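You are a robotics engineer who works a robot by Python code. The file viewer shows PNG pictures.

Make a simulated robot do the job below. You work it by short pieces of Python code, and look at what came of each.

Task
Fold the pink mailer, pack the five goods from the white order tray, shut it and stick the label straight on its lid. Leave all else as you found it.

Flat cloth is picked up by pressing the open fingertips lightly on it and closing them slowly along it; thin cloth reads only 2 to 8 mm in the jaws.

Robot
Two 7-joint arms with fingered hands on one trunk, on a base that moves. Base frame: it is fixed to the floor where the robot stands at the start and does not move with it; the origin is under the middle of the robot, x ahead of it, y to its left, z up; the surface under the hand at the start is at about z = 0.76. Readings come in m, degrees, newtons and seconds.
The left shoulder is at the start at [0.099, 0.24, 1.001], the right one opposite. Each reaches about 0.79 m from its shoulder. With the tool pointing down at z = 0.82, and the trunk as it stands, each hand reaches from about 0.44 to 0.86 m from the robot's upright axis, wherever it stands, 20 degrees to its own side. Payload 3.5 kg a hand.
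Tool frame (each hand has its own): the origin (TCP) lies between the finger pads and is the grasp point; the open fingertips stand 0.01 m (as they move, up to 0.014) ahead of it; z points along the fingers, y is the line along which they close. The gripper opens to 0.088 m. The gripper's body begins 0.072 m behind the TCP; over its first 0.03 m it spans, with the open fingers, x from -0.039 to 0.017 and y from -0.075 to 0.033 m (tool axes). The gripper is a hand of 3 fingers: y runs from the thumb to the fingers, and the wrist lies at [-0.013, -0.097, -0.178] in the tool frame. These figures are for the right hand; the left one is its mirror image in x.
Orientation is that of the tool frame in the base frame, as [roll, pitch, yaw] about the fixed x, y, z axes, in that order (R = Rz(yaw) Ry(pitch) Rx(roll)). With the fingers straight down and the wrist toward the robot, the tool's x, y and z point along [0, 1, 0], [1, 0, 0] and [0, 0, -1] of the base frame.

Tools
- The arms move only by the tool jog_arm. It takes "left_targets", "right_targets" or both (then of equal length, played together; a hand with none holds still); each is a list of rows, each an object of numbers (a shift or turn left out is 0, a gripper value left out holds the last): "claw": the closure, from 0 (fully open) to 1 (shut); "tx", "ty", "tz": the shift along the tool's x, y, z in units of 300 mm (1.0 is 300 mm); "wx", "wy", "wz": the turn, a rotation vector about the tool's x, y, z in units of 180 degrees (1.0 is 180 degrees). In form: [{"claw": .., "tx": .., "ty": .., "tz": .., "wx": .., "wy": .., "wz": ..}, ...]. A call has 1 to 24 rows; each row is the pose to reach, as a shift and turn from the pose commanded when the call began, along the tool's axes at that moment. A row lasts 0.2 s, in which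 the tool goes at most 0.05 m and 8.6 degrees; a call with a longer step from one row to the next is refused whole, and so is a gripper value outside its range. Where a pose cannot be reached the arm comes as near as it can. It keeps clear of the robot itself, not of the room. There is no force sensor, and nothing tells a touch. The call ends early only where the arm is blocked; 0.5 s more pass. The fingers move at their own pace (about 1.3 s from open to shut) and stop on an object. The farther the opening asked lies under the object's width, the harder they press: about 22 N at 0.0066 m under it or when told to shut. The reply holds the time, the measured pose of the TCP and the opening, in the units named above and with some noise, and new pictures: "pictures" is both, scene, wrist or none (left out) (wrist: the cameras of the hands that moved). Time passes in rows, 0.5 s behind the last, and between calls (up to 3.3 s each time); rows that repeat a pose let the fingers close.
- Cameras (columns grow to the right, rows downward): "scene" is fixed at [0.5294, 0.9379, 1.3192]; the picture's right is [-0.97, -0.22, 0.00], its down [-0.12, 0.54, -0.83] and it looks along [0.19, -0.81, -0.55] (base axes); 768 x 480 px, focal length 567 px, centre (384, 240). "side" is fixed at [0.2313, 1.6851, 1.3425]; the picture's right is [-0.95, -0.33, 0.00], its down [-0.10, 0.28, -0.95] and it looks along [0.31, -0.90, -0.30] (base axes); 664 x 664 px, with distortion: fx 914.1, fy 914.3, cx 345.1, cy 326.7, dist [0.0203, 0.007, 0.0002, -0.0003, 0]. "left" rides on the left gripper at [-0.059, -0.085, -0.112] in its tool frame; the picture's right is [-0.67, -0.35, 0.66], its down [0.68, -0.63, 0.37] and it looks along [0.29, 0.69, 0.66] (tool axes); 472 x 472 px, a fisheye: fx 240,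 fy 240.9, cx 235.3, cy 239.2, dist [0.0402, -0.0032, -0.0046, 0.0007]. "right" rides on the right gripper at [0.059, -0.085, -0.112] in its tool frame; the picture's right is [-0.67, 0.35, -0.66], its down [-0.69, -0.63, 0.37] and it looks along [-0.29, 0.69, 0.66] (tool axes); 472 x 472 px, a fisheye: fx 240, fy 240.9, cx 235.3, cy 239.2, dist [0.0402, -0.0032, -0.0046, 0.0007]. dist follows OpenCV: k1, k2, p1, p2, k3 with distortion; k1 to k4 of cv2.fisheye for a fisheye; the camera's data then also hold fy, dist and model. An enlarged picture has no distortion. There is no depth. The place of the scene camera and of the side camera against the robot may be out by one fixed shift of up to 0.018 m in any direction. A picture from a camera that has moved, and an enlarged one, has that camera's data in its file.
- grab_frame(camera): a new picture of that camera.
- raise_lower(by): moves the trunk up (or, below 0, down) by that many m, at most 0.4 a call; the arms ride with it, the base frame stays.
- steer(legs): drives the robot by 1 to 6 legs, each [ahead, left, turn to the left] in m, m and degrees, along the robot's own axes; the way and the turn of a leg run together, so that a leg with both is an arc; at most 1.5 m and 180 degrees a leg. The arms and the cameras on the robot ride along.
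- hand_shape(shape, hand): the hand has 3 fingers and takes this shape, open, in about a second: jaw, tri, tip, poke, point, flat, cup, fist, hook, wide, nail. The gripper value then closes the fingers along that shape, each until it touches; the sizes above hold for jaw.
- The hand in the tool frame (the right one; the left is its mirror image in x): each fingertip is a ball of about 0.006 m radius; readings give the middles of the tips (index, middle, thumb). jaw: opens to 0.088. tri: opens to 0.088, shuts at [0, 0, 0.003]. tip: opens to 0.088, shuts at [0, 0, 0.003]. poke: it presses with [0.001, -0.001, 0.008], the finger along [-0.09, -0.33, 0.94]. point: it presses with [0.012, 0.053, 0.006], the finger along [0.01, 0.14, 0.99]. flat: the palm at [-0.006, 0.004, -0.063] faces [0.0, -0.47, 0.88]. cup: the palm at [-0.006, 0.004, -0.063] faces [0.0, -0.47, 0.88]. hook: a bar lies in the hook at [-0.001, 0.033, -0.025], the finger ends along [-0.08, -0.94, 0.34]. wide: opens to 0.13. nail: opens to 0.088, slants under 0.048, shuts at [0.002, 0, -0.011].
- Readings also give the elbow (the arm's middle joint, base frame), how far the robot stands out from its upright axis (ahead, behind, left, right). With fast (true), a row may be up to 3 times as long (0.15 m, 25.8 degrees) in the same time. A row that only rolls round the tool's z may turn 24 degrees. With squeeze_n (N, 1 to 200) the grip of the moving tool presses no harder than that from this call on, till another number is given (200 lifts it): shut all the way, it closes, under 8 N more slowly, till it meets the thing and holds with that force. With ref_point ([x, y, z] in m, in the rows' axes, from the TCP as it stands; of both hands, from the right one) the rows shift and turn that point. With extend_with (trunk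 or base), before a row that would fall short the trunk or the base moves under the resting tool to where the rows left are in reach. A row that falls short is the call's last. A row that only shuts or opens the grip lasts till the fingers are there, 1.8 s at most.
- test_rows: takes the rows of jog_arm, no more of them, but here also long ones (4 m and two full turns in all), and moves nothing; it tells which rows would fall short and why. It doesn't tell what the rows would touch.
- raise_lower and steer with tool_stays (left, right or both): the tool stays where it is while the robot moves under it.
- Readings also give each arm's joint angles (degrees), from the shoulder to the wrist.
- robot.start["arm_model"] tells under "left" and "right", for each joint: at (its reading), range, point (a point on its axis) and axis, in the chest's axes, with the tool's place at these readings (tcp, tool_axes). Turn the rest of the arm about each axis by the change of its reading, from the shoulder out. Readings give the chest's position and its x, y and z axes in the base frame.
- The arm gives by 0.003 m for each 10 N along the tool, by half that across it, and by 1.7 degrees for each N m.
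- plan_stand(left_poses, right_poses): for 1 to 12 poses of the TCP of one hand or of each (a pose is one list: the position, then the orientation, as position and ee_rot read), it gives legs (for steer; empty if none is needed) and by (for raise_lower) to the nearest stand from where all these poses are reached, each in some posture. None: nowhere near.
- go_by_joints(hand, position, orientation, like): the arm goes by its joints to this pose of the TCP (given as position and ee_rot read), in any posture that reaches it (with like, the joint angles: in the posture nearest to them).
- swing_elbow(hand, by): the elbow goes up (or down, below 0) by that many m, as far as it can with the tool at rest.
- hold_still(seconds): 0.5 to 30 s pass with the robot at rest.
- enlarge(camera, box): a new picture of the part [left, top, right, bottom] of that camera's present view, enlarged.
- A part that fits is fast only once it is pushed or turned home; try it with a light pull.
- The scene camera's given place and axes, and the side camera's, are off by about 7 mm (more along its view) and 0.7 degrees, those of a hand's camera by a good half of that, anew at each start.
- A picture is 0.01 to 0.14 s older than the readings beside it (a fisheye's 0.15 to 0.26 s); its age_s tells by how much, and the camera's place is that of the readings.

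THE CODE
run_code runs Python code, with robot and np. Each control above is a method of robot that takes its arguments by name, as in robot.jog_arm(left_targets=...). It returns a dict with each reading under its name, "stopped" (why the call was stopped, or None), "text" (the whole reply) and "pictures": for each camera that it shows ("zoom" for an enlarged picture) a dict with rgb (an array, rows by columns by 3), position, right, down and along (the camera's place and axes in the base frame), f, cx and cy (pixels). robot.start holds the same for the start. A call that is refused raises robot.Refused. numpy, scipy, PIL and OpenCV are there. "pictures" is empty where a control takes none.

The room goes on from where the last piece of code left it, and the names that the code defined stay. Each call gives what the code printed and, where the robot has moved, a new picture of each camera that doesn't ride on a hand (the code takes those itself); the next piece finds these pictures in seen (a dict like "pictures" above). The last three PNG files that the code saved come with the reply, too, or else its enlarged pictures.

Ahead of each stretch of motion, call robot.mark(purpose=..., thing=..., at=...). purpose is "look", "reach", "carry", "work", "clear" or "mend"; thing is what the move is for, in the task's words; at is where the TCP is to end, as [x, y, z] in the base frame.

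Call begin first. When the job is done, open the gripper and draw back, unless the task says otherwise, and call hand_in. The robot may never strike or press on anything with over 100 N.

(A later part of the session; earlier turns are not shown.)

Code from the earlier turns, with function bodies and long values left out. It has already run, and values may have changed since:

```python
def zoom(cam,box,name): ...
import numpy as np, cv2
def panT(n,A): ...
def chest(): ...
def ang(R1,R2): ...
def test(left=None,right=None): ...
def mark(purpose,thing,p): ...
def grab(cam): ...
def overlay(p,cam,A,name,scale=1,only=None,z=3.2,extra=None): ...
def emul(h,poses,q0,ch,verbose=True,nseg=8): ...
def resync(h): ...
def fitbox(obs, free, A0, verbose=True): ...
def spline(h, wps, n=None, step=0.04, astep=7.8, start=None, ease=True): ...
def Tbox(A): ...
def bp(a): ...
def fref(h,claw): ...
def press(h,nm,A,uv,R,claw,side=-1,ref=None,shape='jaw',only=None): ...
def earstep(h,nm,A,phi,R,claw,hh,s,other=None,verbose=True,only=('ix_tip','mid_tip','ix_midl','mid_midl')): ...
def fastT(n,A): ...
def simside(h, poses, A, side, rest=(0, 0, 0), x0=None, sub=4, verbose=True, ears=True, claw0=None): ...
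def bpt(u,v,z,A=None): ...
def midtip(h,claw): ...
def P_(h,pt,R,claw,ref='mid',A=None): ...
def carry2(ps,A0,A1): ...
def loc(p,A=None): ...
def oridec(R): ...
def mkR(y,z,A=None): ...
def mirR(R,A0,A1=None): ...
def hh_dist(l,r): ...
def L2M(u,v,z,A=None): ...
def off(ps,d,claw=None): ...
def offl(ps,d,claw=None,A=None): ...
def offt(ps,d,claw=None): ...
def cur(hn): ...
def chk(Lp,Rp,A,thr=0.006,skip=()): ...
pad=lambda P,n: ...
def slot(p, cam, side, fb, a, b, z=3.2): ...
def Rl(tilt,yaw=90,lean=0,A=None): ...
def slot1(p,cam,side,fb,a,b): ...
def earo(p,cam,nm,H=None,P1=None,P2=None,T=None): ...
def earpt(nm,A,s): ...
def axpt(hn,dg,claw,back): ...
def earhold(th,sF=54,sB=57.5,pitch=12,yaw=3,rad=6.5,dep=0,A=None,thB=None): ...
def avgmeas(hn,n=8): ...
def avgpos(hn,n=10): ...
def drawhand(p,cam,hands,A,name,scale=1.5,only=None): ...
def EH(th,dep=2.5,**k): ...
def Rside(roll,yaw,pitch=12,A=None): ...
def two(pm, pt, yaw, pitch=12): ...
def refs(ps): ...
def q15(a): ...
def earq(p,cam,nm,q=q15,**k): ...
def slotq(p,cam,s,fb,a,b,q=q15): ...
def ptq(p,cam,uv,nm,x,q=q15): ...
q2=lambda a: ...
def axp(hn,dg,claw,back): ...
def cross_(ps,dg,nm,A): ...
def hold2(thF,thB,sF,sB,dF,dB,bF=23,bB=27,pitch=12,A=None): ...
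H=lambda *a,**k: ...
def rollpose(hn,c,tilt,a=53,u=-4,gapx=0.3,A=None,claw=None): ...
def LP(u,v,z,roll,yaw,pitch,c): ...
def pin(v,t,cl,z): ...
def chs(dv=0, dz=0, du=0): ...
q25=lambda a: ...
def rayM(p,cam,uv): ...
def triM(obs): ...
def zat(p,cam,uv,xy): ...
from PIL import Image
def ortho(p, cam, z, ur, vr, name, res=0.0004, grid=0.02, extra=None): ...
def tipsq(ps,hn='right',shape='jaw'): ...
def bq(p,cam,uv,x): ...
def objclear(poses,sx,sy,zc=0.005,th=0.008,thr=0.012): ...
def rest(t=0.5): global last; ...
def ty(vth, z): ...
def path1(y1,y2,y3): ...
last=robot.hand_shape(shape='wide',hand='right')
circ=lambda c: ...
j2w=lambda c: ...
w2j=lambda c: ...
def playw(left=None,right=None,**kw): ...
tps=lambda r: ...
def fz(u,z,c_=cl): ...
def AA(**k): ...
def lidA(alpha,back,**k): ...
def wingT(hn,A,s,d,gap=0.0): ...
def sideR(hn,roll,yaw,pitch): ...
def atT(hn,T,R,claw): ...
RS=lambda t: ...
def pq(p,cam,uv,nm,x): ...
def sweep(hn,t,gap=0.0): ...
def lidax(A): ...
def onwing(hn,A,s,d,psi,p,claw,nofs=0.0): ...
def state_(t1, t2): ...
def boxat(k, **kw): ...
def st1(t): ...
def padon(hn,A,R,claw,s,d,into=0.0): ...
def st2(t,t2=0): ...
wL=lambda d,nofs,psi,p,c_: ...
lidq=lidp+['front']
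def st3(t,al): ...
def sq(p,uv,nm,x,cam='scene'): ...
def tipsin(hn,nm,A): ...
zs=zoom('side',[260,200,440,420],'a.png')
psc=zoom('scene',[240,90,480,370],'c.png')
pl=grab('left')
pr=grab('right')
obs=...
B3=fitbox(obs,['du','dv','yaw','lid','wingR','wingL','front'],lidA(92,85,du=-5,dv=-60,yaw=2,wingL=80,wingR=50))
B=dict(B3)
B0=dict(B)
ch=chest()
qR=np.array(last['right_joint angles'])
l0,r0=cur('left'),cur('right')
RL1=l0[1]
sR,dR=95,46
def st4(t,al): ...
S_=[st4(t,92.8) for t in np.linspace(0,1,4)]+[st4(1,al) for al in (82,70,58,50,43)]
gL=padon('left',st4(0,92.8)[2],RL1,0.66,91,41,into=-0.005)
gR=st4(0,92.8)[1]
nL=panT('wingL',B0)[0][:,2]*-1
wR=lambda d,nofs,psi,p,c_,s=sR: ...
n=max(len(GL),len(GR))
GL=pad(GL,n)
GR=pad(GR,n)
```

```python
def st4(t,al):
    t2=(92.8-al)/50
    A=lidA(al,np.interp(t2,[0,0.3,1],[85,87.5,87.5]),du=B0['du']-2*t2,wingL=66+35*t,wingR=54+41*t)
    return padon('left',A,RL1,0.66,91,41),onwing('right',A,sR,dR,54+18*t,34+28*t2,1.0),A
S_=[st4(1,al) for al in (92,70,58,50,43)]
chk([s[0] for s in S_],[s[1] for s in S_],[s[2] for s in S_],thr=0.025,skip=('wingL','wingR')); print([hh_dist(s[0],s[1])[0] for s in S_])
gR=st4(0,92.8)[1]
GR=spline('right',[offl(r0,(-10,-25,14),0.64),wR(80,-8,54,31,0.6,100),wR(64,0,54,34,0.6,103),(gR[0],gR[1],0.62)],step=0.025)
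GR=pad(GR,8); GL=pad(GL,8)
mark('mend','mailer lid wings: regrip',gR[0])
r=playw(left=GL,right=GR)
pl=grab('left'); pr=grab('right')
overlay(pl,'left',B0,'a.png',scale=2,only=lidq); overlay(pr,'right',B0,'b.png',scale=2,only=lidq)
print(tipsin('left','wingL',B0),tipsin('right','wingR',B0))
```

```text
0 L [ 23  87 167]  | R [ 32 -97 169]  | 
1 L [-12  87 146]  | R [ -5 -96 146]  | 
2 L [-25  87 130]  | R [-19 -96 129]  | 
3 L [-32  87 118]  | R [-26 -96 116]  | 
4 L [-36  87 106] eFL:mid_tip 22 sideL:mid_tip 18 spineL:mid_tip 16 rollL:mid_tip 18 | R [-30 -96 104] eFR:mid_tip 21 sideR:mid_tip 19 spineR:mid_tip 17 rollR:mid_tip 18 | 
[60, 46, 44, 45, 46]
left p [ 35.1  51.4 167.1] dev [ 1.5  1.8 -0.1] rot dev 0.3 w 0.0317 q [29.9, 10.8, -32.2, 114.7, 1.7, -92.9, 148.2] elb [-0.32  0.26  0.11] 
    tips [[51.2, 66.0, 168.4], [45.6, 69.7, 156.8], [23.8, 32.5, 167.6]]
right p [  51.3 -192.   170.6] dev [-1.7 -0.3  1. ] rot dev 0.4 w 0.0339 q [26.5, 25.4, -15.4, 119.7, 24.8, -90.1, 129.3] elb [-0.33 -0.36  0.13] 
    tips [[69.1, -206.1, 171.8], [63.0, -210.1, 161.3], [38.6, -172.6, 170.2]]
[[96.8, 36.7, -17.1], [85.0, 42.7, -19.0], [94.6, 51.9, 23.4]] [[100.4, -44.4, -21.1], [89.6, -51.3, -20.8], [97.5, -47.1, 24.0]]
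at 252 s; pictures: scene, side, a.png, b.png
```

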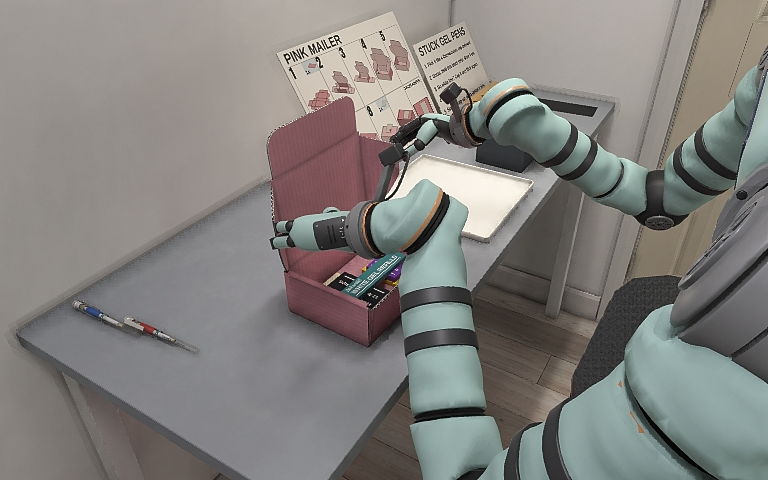

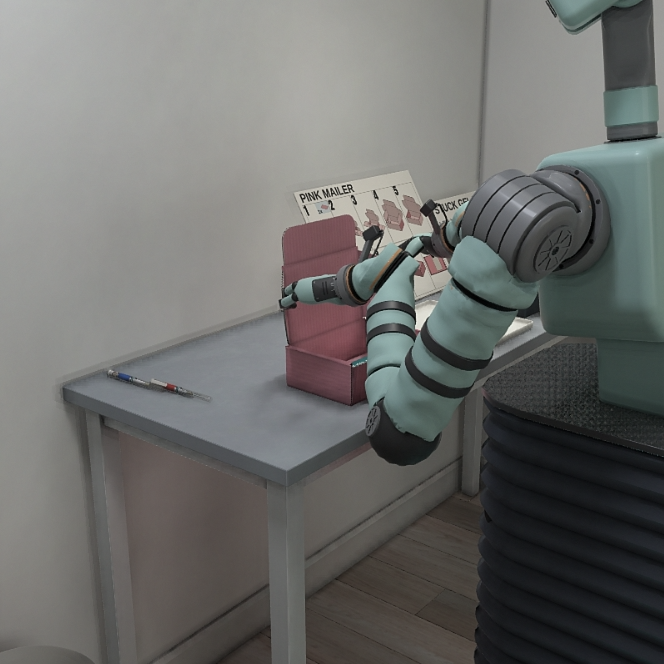

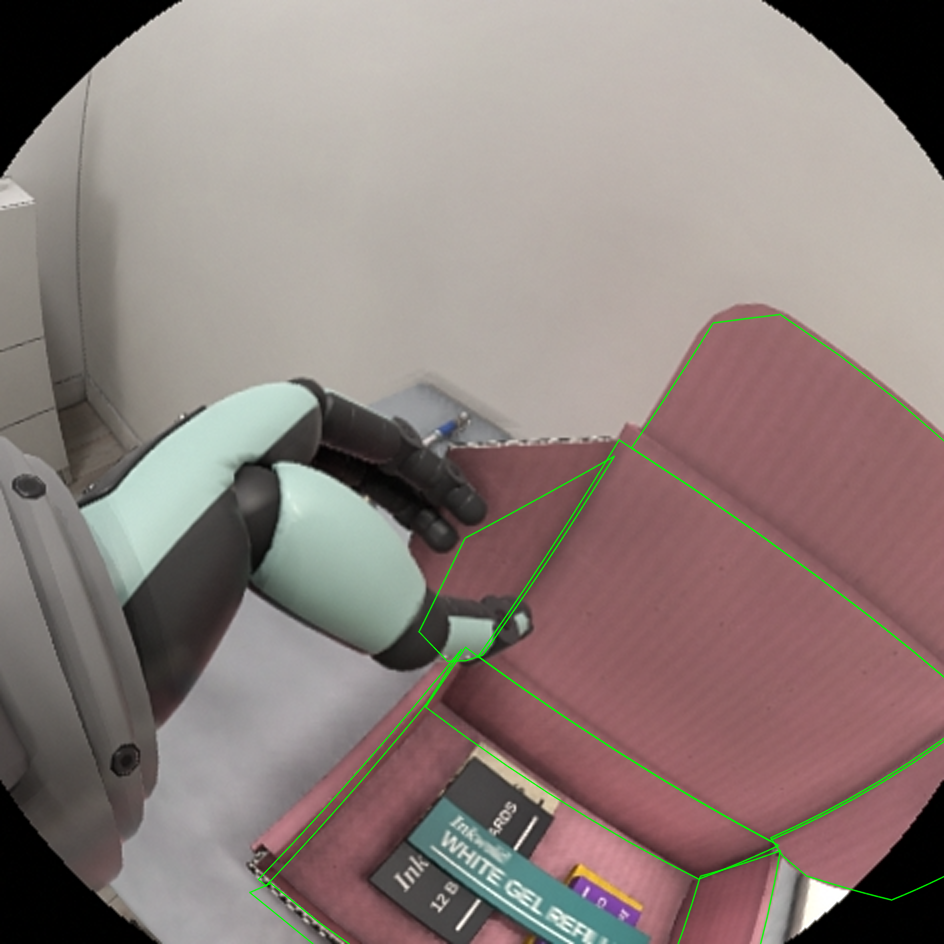

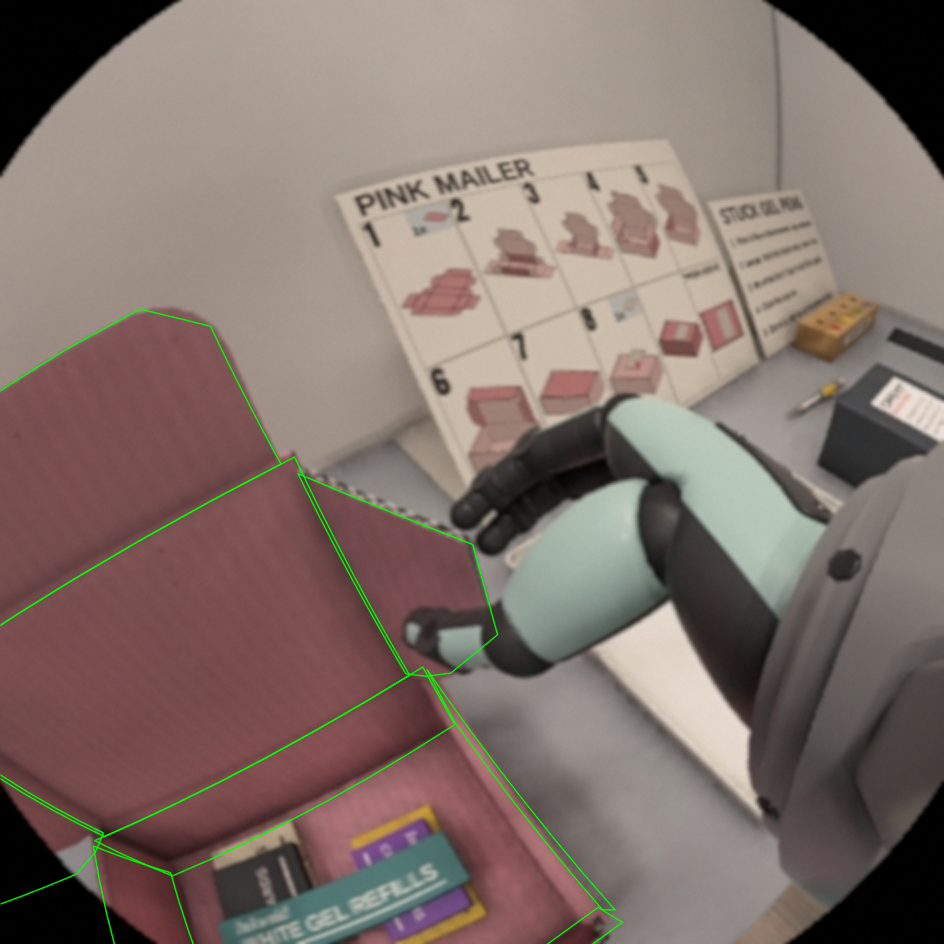

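```python
resync('left'); resync('right'); l0,r0=cur('left'),cur('right')
PL=spline('left',[offt(l0,(0,-6,-18)),offl(offt(l0,(0,0,-34)),(0,10,-4),0.6)],n=5)
PR=[(gR[0]+[0.001,0,0],gR[1],c_) for c_ in (0.62,0.62,0.78,0.92,1.0)]
mark('mend','mailer lid wings: regrip',PL[-1][0])
r=playw(left=PL+[PL[-1]],right=PR+[PR[-1]])
pl=grab('left'); pr=grab('right'); psc=zoom('scene',[240,90,480,370],'c.png')
overlay(pl,'left',B0,'a.png',scale=2,only=lidq); overlay(pr,'right',B0,'b.png',scale=2,only=lidq); overlay(psc,'scene',B0,'c.png',scale=1.5,only=lidq)
```

```text
left p [ 10.2  78.6 178.1] dev [-0.  -0.8 -0.3] rot dev 0.3 w 0.0355 q [25.7, 13.3, -30.1, 123.3, 4.8, -96.0, 145.8] elb [-0.34  0.27  0.1 ] 
    tips [[27.8, 94.8, 180.1], [21.6, 97.3, 167.0], [-1.1, 57.8, 178.5]]
right p [  54.2 -191.5  168.9] dev [ 0.3  0.2 -0.7] rot dev 0.2 w 0.0 q [26.8, 25.3, -15.5, 119.1, 24.5, -89.8, 129.2] elb [-0.33 -0.36  0.12] 
    tips [[60.8, -190.3, 171.6], [54.4, -195.9, 161.2], [50.7, -185.1, 168.1]]
at 255 s; pictures: scene, side, a.png, b.png, c.png
```

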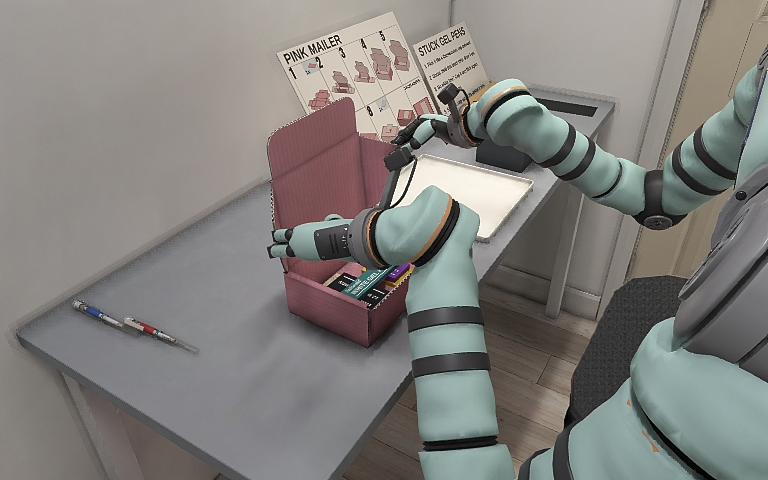

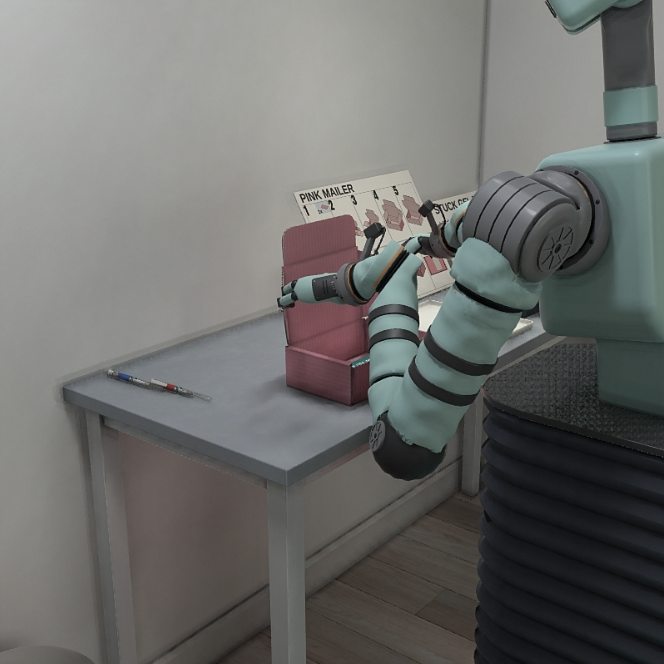

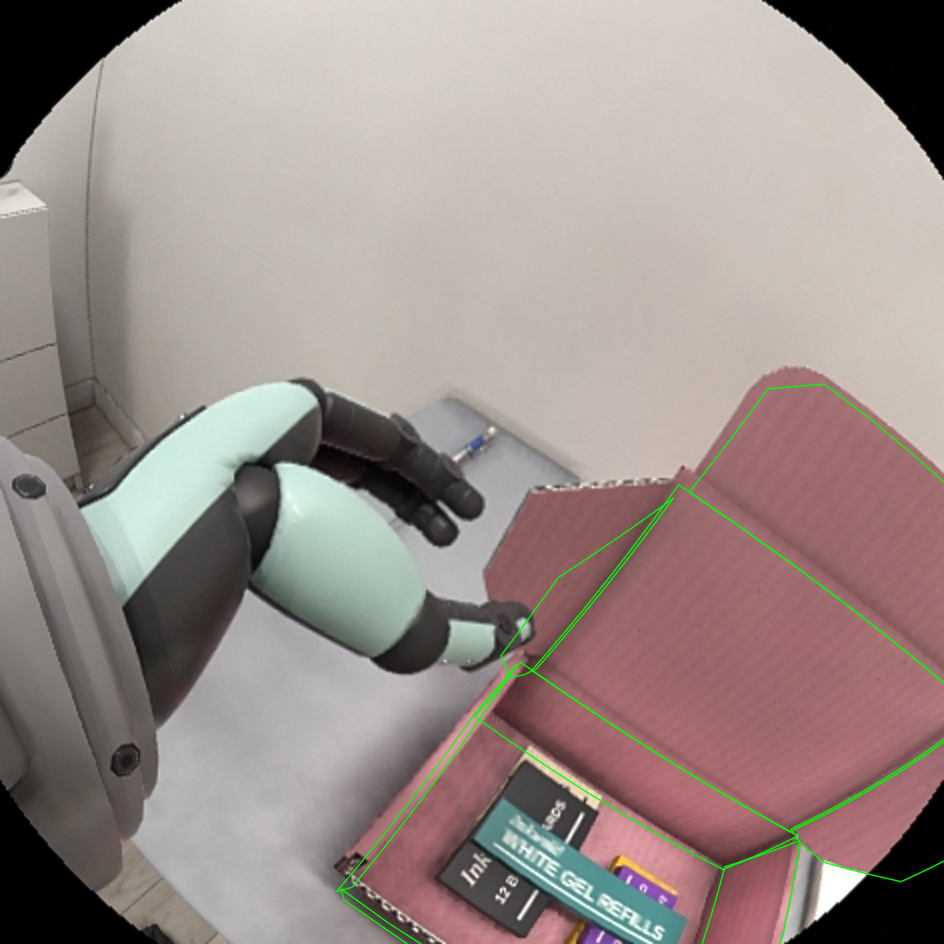

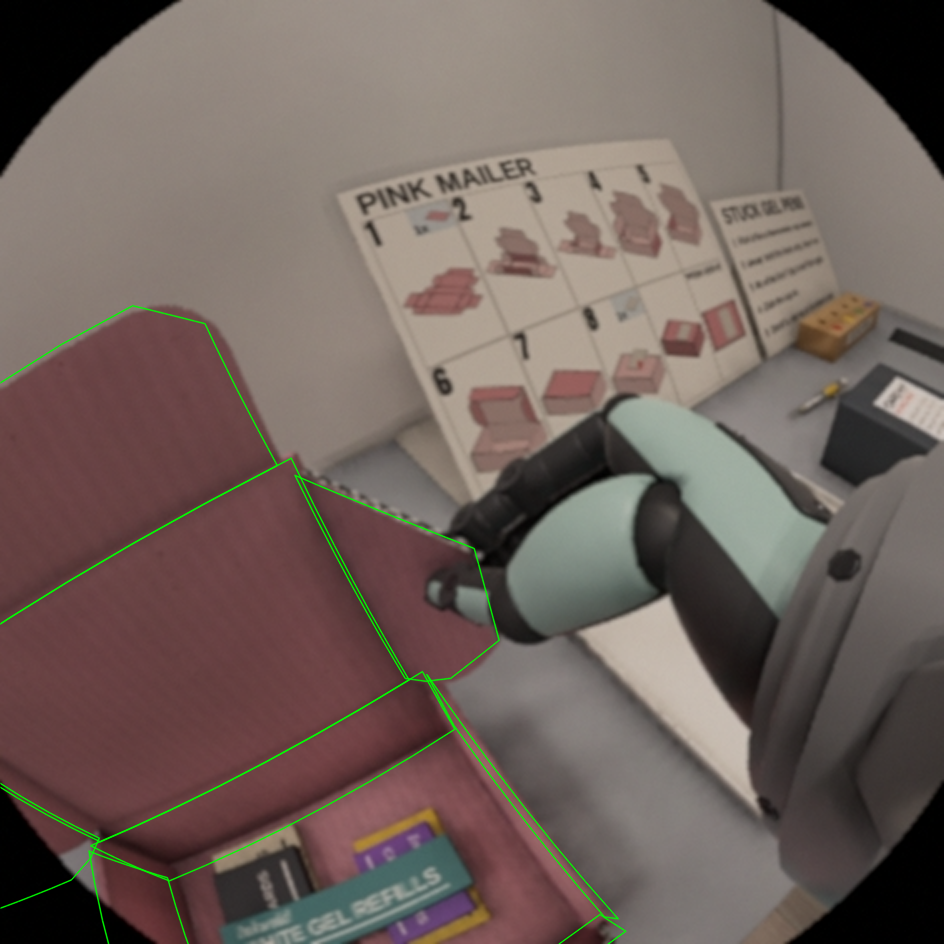

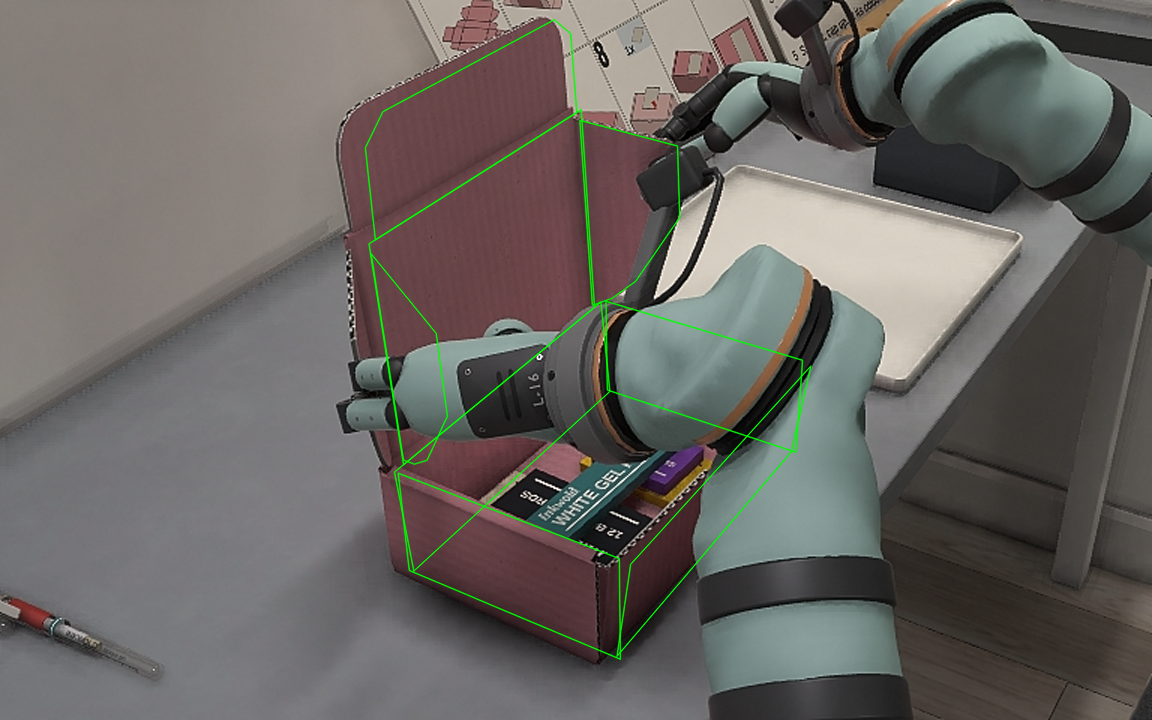

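```python
obs=pq(pl,'left',(531,490),'wingL',(247.5,159,1.6))+pq(pl,'left',(683,467),'lid',(275.5,100,3.2))+pq(pl,'left',(338,876),'front',(-138.5,108,1.6))\
 +pq(pr,'right',(295,456),'lid',(275.5,-100,3.2))+pq(pr,'right',(475,548),'wingR',(247.5,-159,3.2))\
 +sq(psc,(393,570),'base',(71,112,0))+sq(psc,(598,663),'base',(-71,112,0))+sq(psc,(351,317),'wingL',(247.5,159,1.6))+sq(psc,(345,236),'lid',(275.5,100,1.6))+sq(psc,(570,109),'lid',(275.5,-100,1.6))
B3=fitbox(obs,['du','dv','yaw','lid','wingR','wingL'],B0)
overlay(pl,'left',B3,'a.png',scale=2,only=lidq); overlay(psc,'scene',B3,'c.png',scale=1.5,only=lidq)
print(tipsin('left','wingL',B3),tipsin('right','wingR',B3))
```

```text
{'du': 5.2, 'dv': -62.1, 'yaw': -1.0, 'front': 82.7, 'eFL': 90, 'eFR': 90, 'back': 85, 'dz': 0, 'pitch': 0, 'lid': -2.0, 'eBL': 90, 'wingR': 53.9, 'wingL': 42.8, 'eBR': 90, 'sideR': 90, 'spineR': 90, 'rollR': 90, 'sideL': 90, 'spineL': 90, 'rollL': 90, 'tuck': 1} [ 4.8  0.7  2.4  2.5 -1.1 -0.7 -0.3 -2.2 -3.2 -2.2  2.1 -0.4 -1.5  3.5  0.2 11.1 -0.9 -1.2  3.5 -0.9]
[[102.1, 89.0, 11.8], [88.4, 93.9, 13.6], [97.1, 80.3, 57.7]] [[98.3, -40.6, -4.1], [87.2, -48.0, -5.8], [93.6, -45.5, 5.7]]
at 255 s; pictures: a.png, c.png
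```

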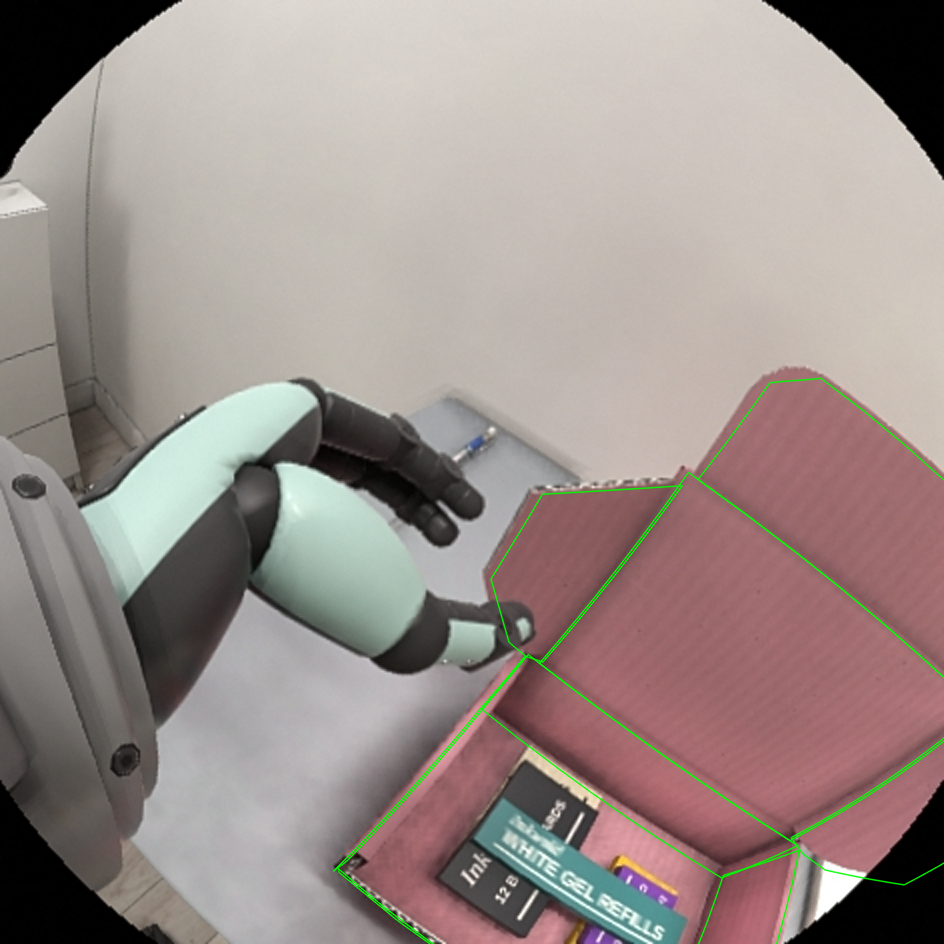

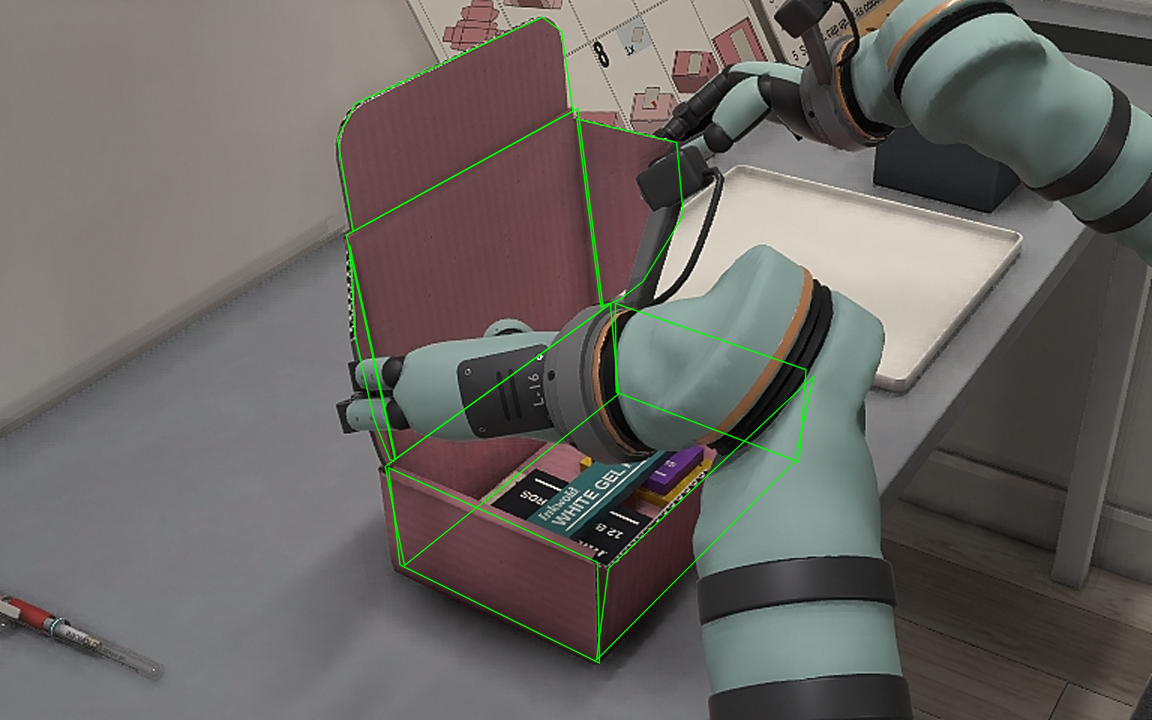

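```python
B=dict(B3); B['wingL']=40; B0=dict(B); resync('left'); resync('right'); l0,r0=cur('left'),cur('right')
wL=lambda d,nofs,c_,s=92: onwing('left',B0,s,d,52,22,c_,nofs)
GL=spline('left',[wL(86,-6,0.55,100),wL(70,0,0.55,98),wL(46,0,0.58)],step=0.022)
GL=GL+[GL[-1]]
chk(GL,None,B0,thr=0.012)
mark('mend','mailer lid wings: regrip',GL[-1][0])
r=playw(left=GL)
pl=grab('left'); overlay(pl,'left',B0,'a.png',scale=2,only=lidq); print(tipsin('left','wingL',B0))
```

```text
0 L [ 16 159 179]  | R [  51 -129  169] wingR:th_tip -2 | 
1 L [ 31 163 179]  | R [  51 -129  169]  | 
2 L [ 46 151 174]  | R [  51 -129  169]  | 
3 L [ 56 137 168]  | R [  51 -129  169]  | 
4 L [ 56 137 168]  | R [  51 -129  169]  | 
left p [ 63.4  73.8 168.1] dev [-0.4  0.2  0.6] rot dev 0.4 w 0.0372 q [32.3, 16.1, -27.5, 111.9, 9.6, -85.6, 142.5] elb [-0.31  0.29  0.12] 
    tips [[81.9, 89.4, 169.2], [77.0, 92.6, 155.4], [49.8, 53.2, 169.3]]
right p [  54.1 -191.3  169.3] dev [-0.1  0.3  0.4] rot dev 0.4 w 0.0 q [26.7, 25.4, -15.6, 119.1, 24.4, -89.5, 129.2] elb [-0.33 -0.36  0.12] 
    tips [[60.7, -190.0, 172.0], [52.1, -195.2, 158.2], [50.6, -184.8, 168.5]]
[[97.9, 49.4, -23.3], [83.6, 53.9, -22.7], [94.2, 41.3, 24.3]]
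at 256 s; pictures: scene, side, a.png
```

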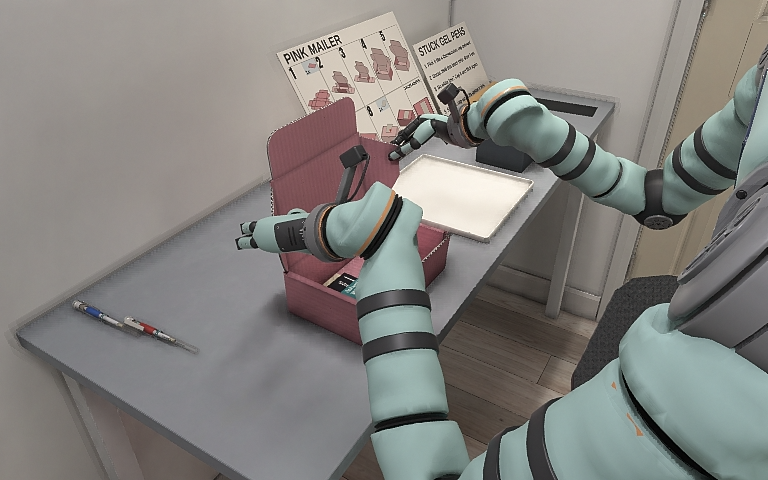

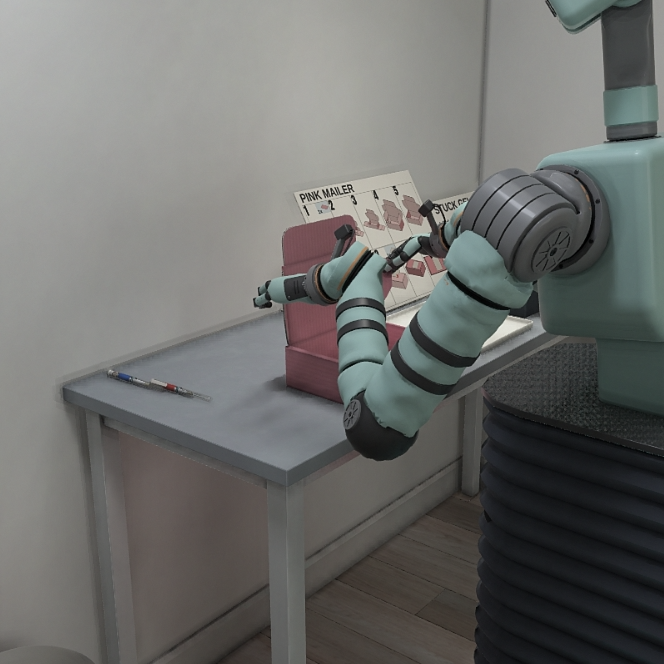

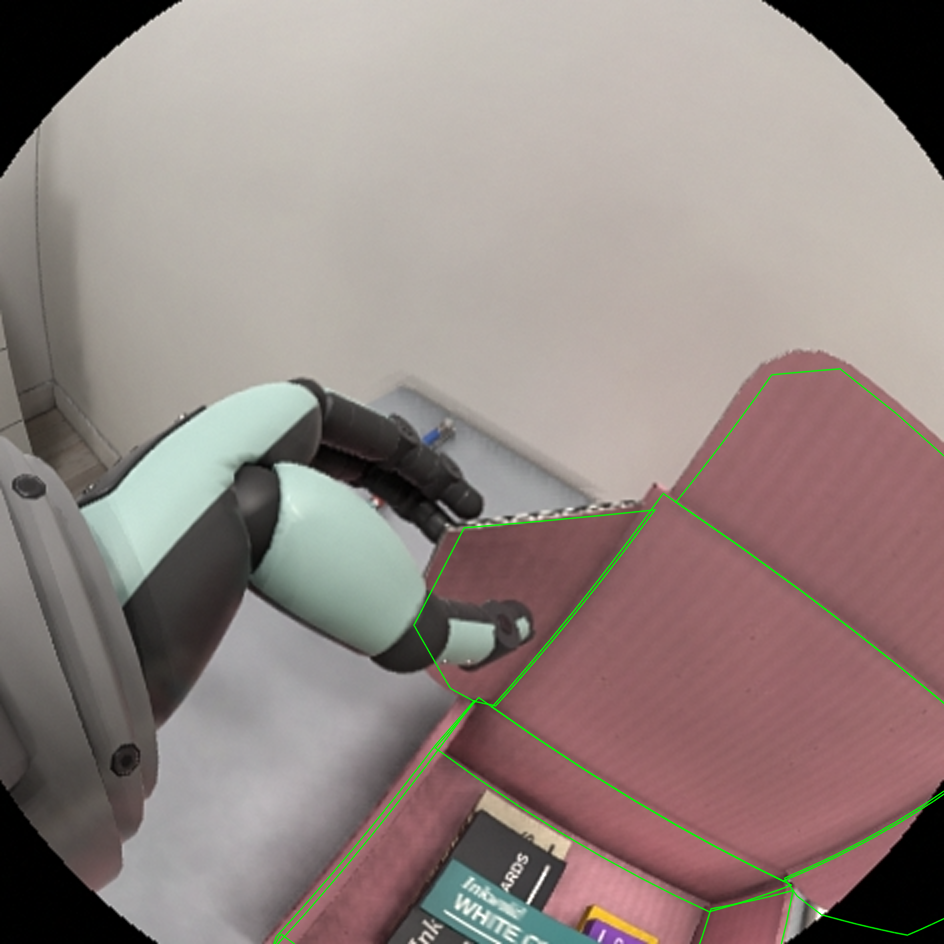

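```python
resync('left'); resync('right'); l0,r0=cur('left'),cur('right'); sR,dR=93.3,45
def st5(t):
    A=lidA(97,85,wingL=40+37*t,wingR=54+23*t)
    return onwing('left',A,92,46,52+2*t,22,1.0),onwing('right',A,sR,dR,57.8+0*t,30,1.0),A
RL1=st5(1)[0][1]
def st6(t,al):
    t2=(97-al)/54
    A=lidA(al,np.interp(t2,[0,0.3,1],[85,87.5,87.5]),du=B0['du']-2*t2,wingL=77+25*t,wingR=77+18*t)
    return padon('left',A,RL1,max(0.66,1-0.34*t/0.75),91,43),onwing('right',A,sR,dR,57.8+14.2*t,30+4*t+28*t2,1.0),A
s=st5(0); print(np.round((s[1][0]-r0[0])*1000,1),ang(s[1][1],r0[1]),np.round((s[0][0]-l0[0])*1000,1))
PL=[(l0[0],l0[1],c_) for c_ in (0.74,0.9,1.0,1.0)]; PR=[r0]*4
S_=[st5(t) for t in np.linspace(0,1,7)[1:]]+[st6(t,97-t) for t in np.linspace(0.2,1,6)]
mark('work','mailer lid wings: fold in',S_[-1][1][0])
r=playw(left=PL+[s[0] for s in S_]+[S_[-1][0]],right=PR+[s[1] for s in S_]+[S_[-1][1]])
A=S_[-1][2]
pl=grab('left'); pr=grab('right'); psc=zoom('scene',[240,90,480,370],'c.png')
overlay(pl,'left',A,'a.png',scale=2,only=lidq); overlay(pr,'right',A,'b.png',scale=2,only=lidq); overlay(psc,'scene',A,'c.png',scale=1.5,only=lidq)
```

```text
[-1.4  0.7  0.6] 8.055481689756075 [ 0.4 -0.2 -0.6]
left p [ 35.4  22.9 170. ] dev [ 0.7  0.4 -0.1] rot dev 0.2 w 0.0339 q [31.9, 7.6, -33.5, 112.3, 1.7, -93.6, 147.4] elb [-0.32  0.24  0.12] 
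    tips [[54.0, 39.8, 172.0], [46.5, 39.7, 158.7], [22.8, 3.8, 170.5]]
right p [  42.3 -161.1  170.7] dev [-0.6 -1.7  0.2] rot dev 0.6 w 0.0 q [31.6, 5.0, -19.8, 114.3, 5.5, -116.7, 146.4] elb [-0.32 -0.25  0.11] 
    tips [[47.4, -163.4, 171.4], [39.1, -163.8, 161.9], [41.4, -153.8, 169.9]]
at 262 s; pictures: scene, side, a.png, b.png, c.png
```

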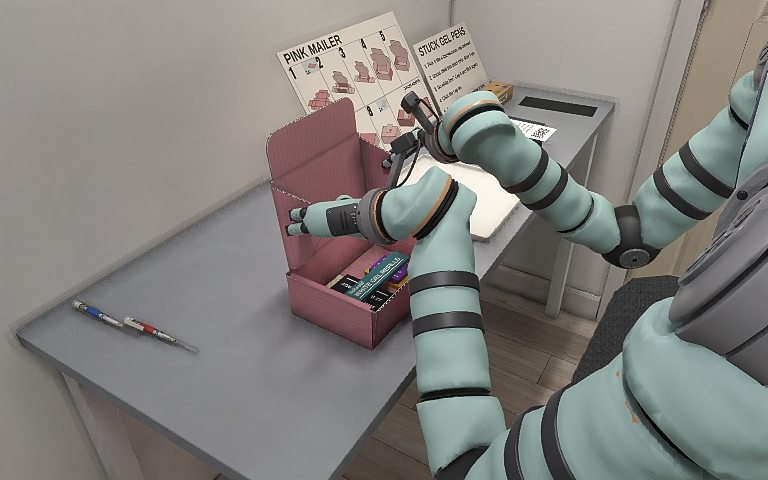

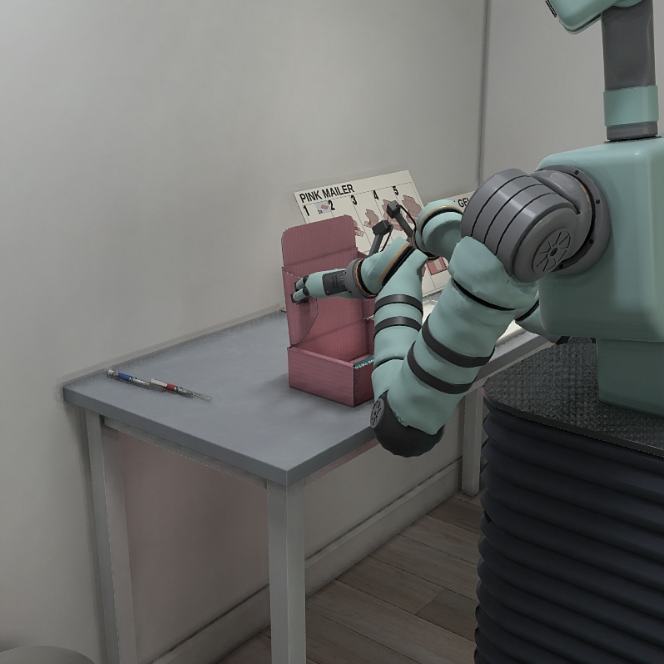

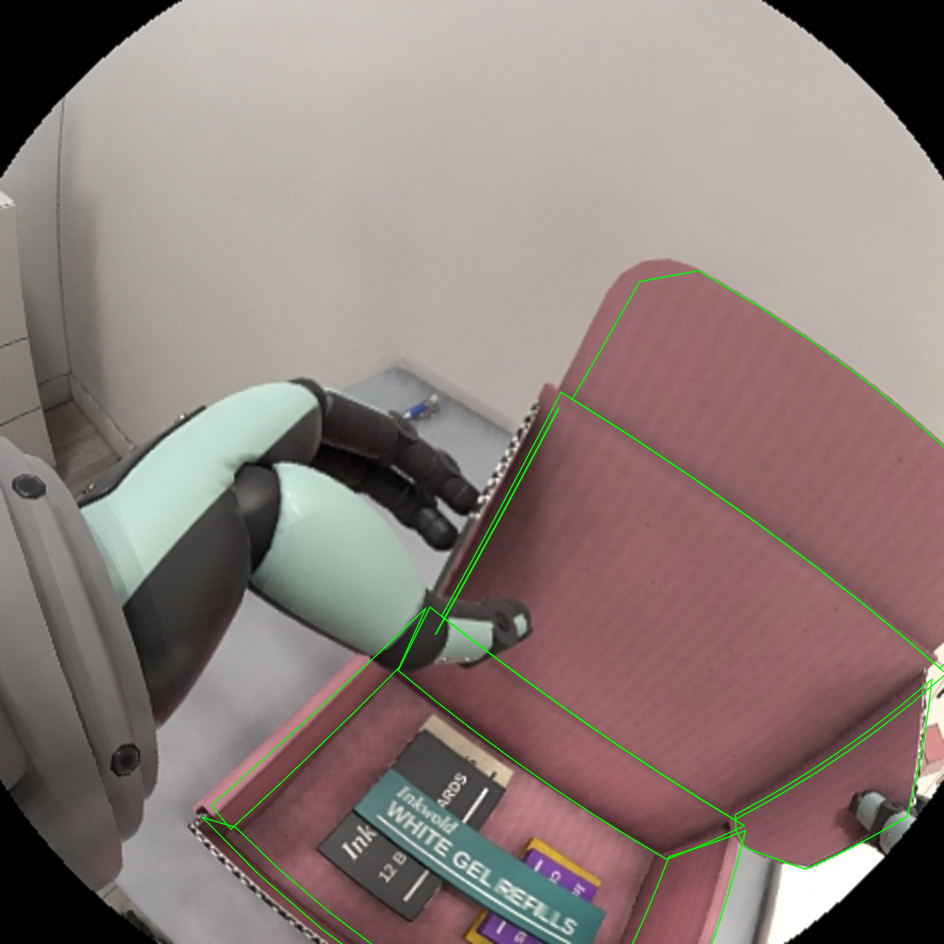

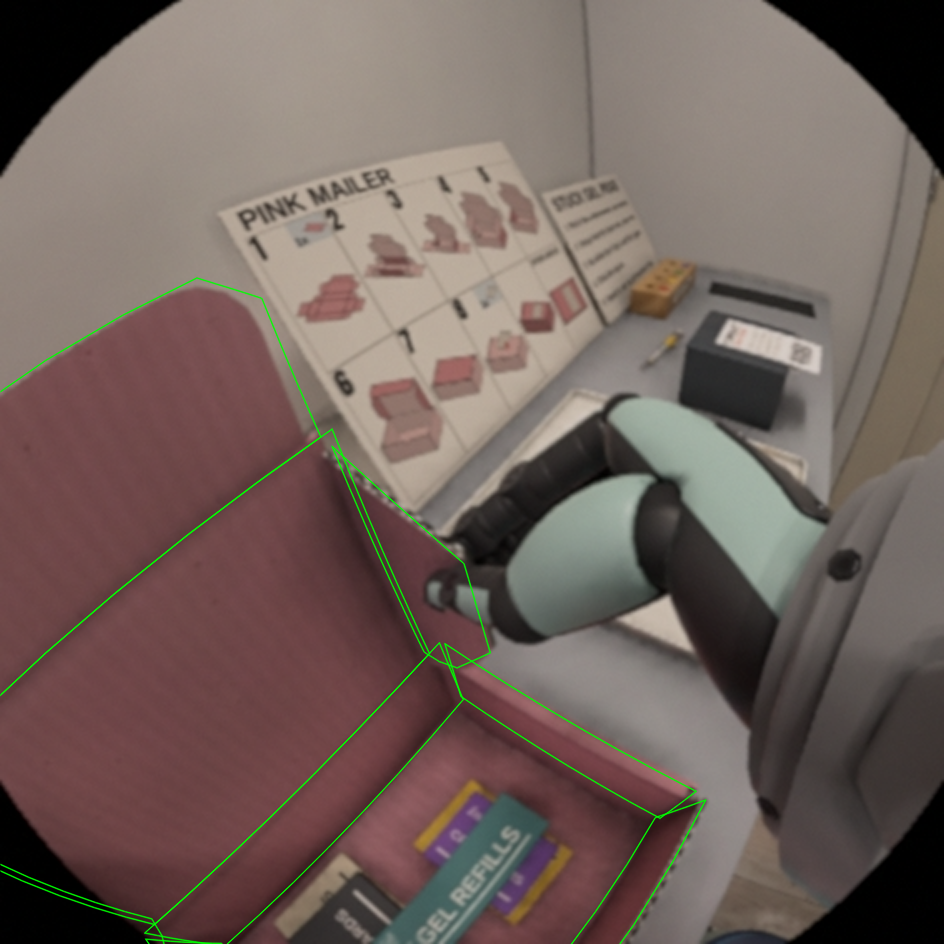

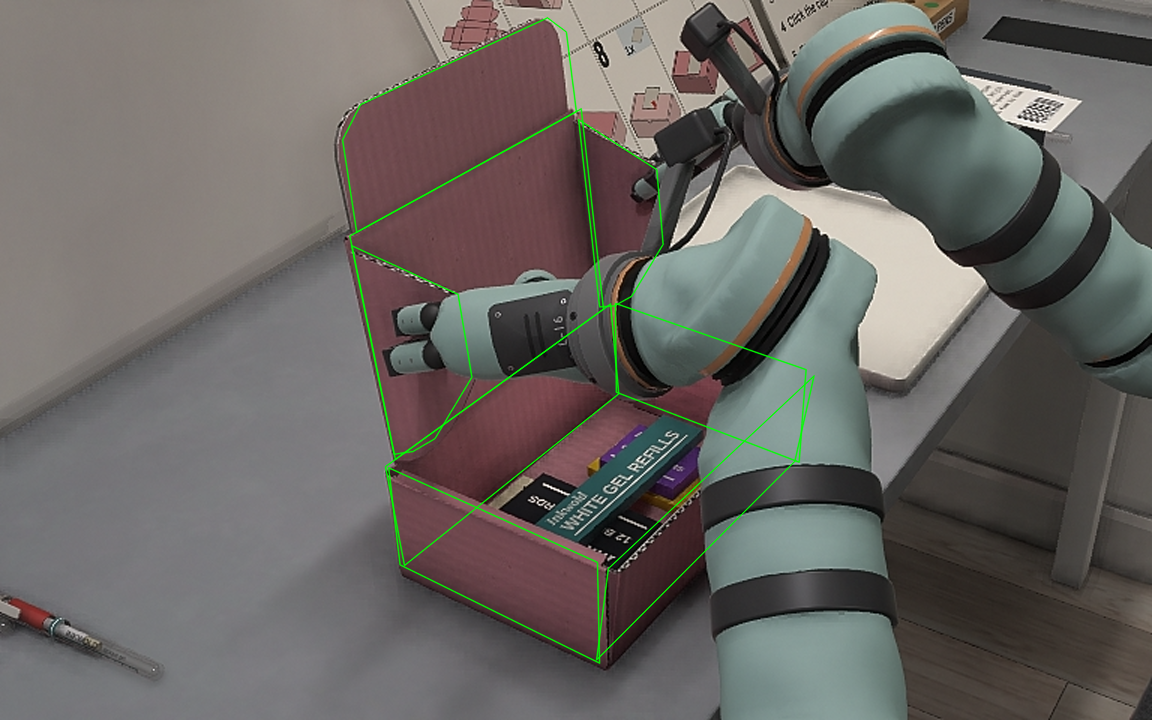

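```python
obs=pq(pl,'left',(548,383),'lid',(275.5,100,3.2))+pq(pl,'left',(191,825),'front',(-138.5,108,1.6))+pq(pl,'left',(478,506),'wingL',(247.5,159,1.6))\
 +pq(pr,'right',(317,429),'lid',(275.5,-100,3.2))+pq(pr,'right',(461,556),'wingR',(247.5,-159,3.2))+pq(pr,'right',(704,806),'front',(-138.5,-108,1.6))\
 +sq(psc,(400,575),'base',(71,112,0))+sq(psc,(605,668),'base',(-71,112,0))+sq(psc,(457,294),'wingL',(247.5,159,1.6))+sq(psc,(346,238),'lid',(275.5,100,1.6))+sq(psc,(571,110),'lid',(275.5,-100,1.6))
B3=fitbox(obs,['du','dv','yaw','lid','wingR','wingL'],A)
tl,tr=tipsin('left','wingL',B3),tipsin('right','wingR',B3); print(tl,tr)
B=dict(B3); B0=dict(B); resync('left'); resync('right'); l0,r0=cur('left'),cur('right'); al0=180-B0['back']-B0['lid']; print(al0)
def lidmove(p,A0,A1):
    R0,t0=panT('lid',A0); R1,t1=panT('lid',A1); return (R1@R0.T@(p*1000-t0)+t1)/1000
ixL=np.array(last['left_fingertips'][0]); 
def st7(al):
    t2=(al0-al)/(al0-43); k=min(1,t2*4)
    A=lidA(al,np.interp(t2,[0,0.3,1],[85,87.5,87.5]),du=B0['du']-2*t2,wingR=B0['wingR']+3*k,wingL=B0['wingL']-2*k)
    L=(lidmove(l0[0]+l0[1]@ixL,B0,A)-l0[1]@ixL+[0,0.0015*k,0],l0[1],l0[2])
    Rr=onwing('right',A,sR,dR,72+4*k-1-B0['yaw'],34+28*t2,1.0)[1]
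    return L,(lidmove(r0[0],B0,A)+[0,0.0025*k,0],Rr,1.0),A
print(ang(st7(al0)[1][1],r0[1]))
S_=[st7(al) for al in np.linspace(al0,43,13)[1:]]
chk([s[0] for s in S_],[s[1] for s in S_],[s[2] for s in S_],thr=0.018,skip=('wingL','wingR')); print([hh_dist(s[0],s[1])[0] for s in S_])
t=test(left=[s[0] for s in S_],right=[s[1] for s in S_])
```

```text
{'du': 2.6, 'dv': -60.2, 'yaw': 0.1, 'front': 82.7, 'eFL': 90, 'eFR': 90, 'back': np.float64(85.15432098765432), 'dz': 0, 'pitch': 0, 'lid': -2.9, 'eBL': 90, 'wingR': 91.5, 'wingL': 100.3, 'eBR': 90, 'sideR': 90, 'spineR': 90, 'rollR': 90, 'sideL': 90, 'spineL': 90, 'rollL': 90, 'tuck': 1} [ 1.8  2.5 -0.4  0.7 -0.4  4.6  0.4  1.8 -1.  -1.1  2.4 -2.  -0.9  0.4 -1.6  2.9 -3.   2.1 -2.   0.6 -0.3 -0.3]
[[97.5, 37.1, -6.7], [83.3, 42.7, -7.6], [91.8, 73.8, 23.2]] [[95.9, -44.5, -4.4], [85.4, -51.4, -5.0], [93.6, -50.4, 5.0]]
97.74567901234569
2.525668312365575
0 L [ 24  84 168]  | R [  31 -100  168]  | 
1 L [ 16  84 165]  | R [ 23 -99 164]  | 
2 L [  7  85 162]  | R [ 15 -98 159]  | 
3 L [  0  85 157]  | R [  7 -98 154]  | 
4 L [ -7  85 153]  | R [  1 -98 149]  | 
5 L [-14  85 148]  | R [ -5 -98 143]  | 
6 L [-20  85 142]  | R [-11 -98 136]  | 
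7 L [-26  85 136]  | R [-16 -98 130]  | 
8 L [-31  85 129]  | R [-20 -98 122]  | 
9 L [-35  85 122]  | R [-24 -98 115]  | 
10 L [-39  85 115]  | R [-27 -98 107]  | 
11 L [-43  85 107] spineL:mid_tip 17 | R [-30 -98  99] eFR:mid_tip 16 sideR:mid_tip 13 spineR:mid_tip 12 rollR:mid_tip 13 | 
[59, 53, 49, 46, 44, 42, 42, 41, 42, 43, 44, 46]
every row is in reach
left fingertips at the last pose, as now bent (base frame): [[0.701, 0.364, 0.869], [0.695, 0.369, 0.857], [0.661, 0.344, 0.869]]
right fingertips at the last pose, as now bent (base frame): [[0.63, 0.181, 0.863], [0.626, 0.18, 0.85], [0.63, 0.19, 0.858]]
at 262 s; pictures: scene, side
```

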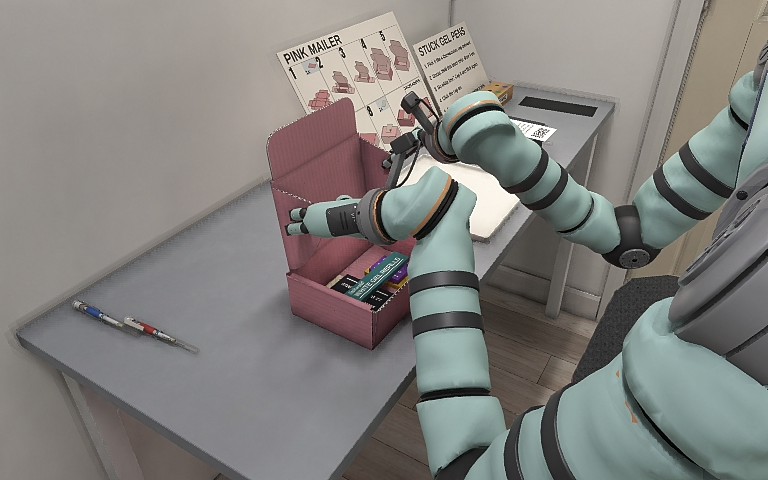

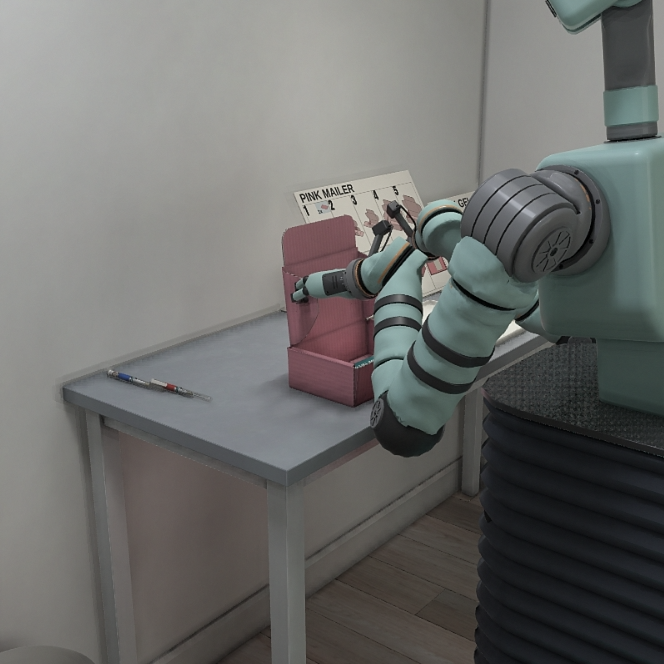

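```python
mark('work','mailer lid: bring down with the wings inside',S_[-1][1][0])
r=playw(left=[s[0] for s in S_[:5]]+[S_[4][0]],right=[s[1] for s in S_[:5]]+[S_[4][1]])
A=S_[4][2]
pl=grab('left'); pr=grab('right'); psc=zoom('scene',[240,90,480,370],'c.png')
overlay(pl,'left',A,'a.png',scale=2,only=lidq); overlay(pr,'right',A,'b.png',scale=2,only=lidq); overlay(psc,'scene',A,'c.png',scale=1.5,only=lidq)
```

```text
left p [ -7.9  23.  152.1] dev [-2.1 -1.3 -0.7] rot dev 0.3 w 0.0313 q [25.3, 8.5, -37.8, 118.2, -2.3, -94.5, 149.3] elb [-0.35  0.25  0.1 ] 
    tips [[8.1, 36.6, 153.5], [3.4, 40.0, 141.4], [-20.4, 3.9, 152.7]]
right p [   0.2 -156.6  152. ] dev [-2.4  2.1  3. ] rot dev 0.3 w 0.0 q [22.2, 10.1, -31.5, 118.8, -10.2, -109.2, 156.0] elb [-0.36 -0.28  0.09] 
    tips [[6.7, -159.0, 154.4], [-1.7, -158.9, 140.8], [-0.3, -149.4, 150.7]]
at 264 s; pictures: scene, side, a.png, b.png, c.png
```

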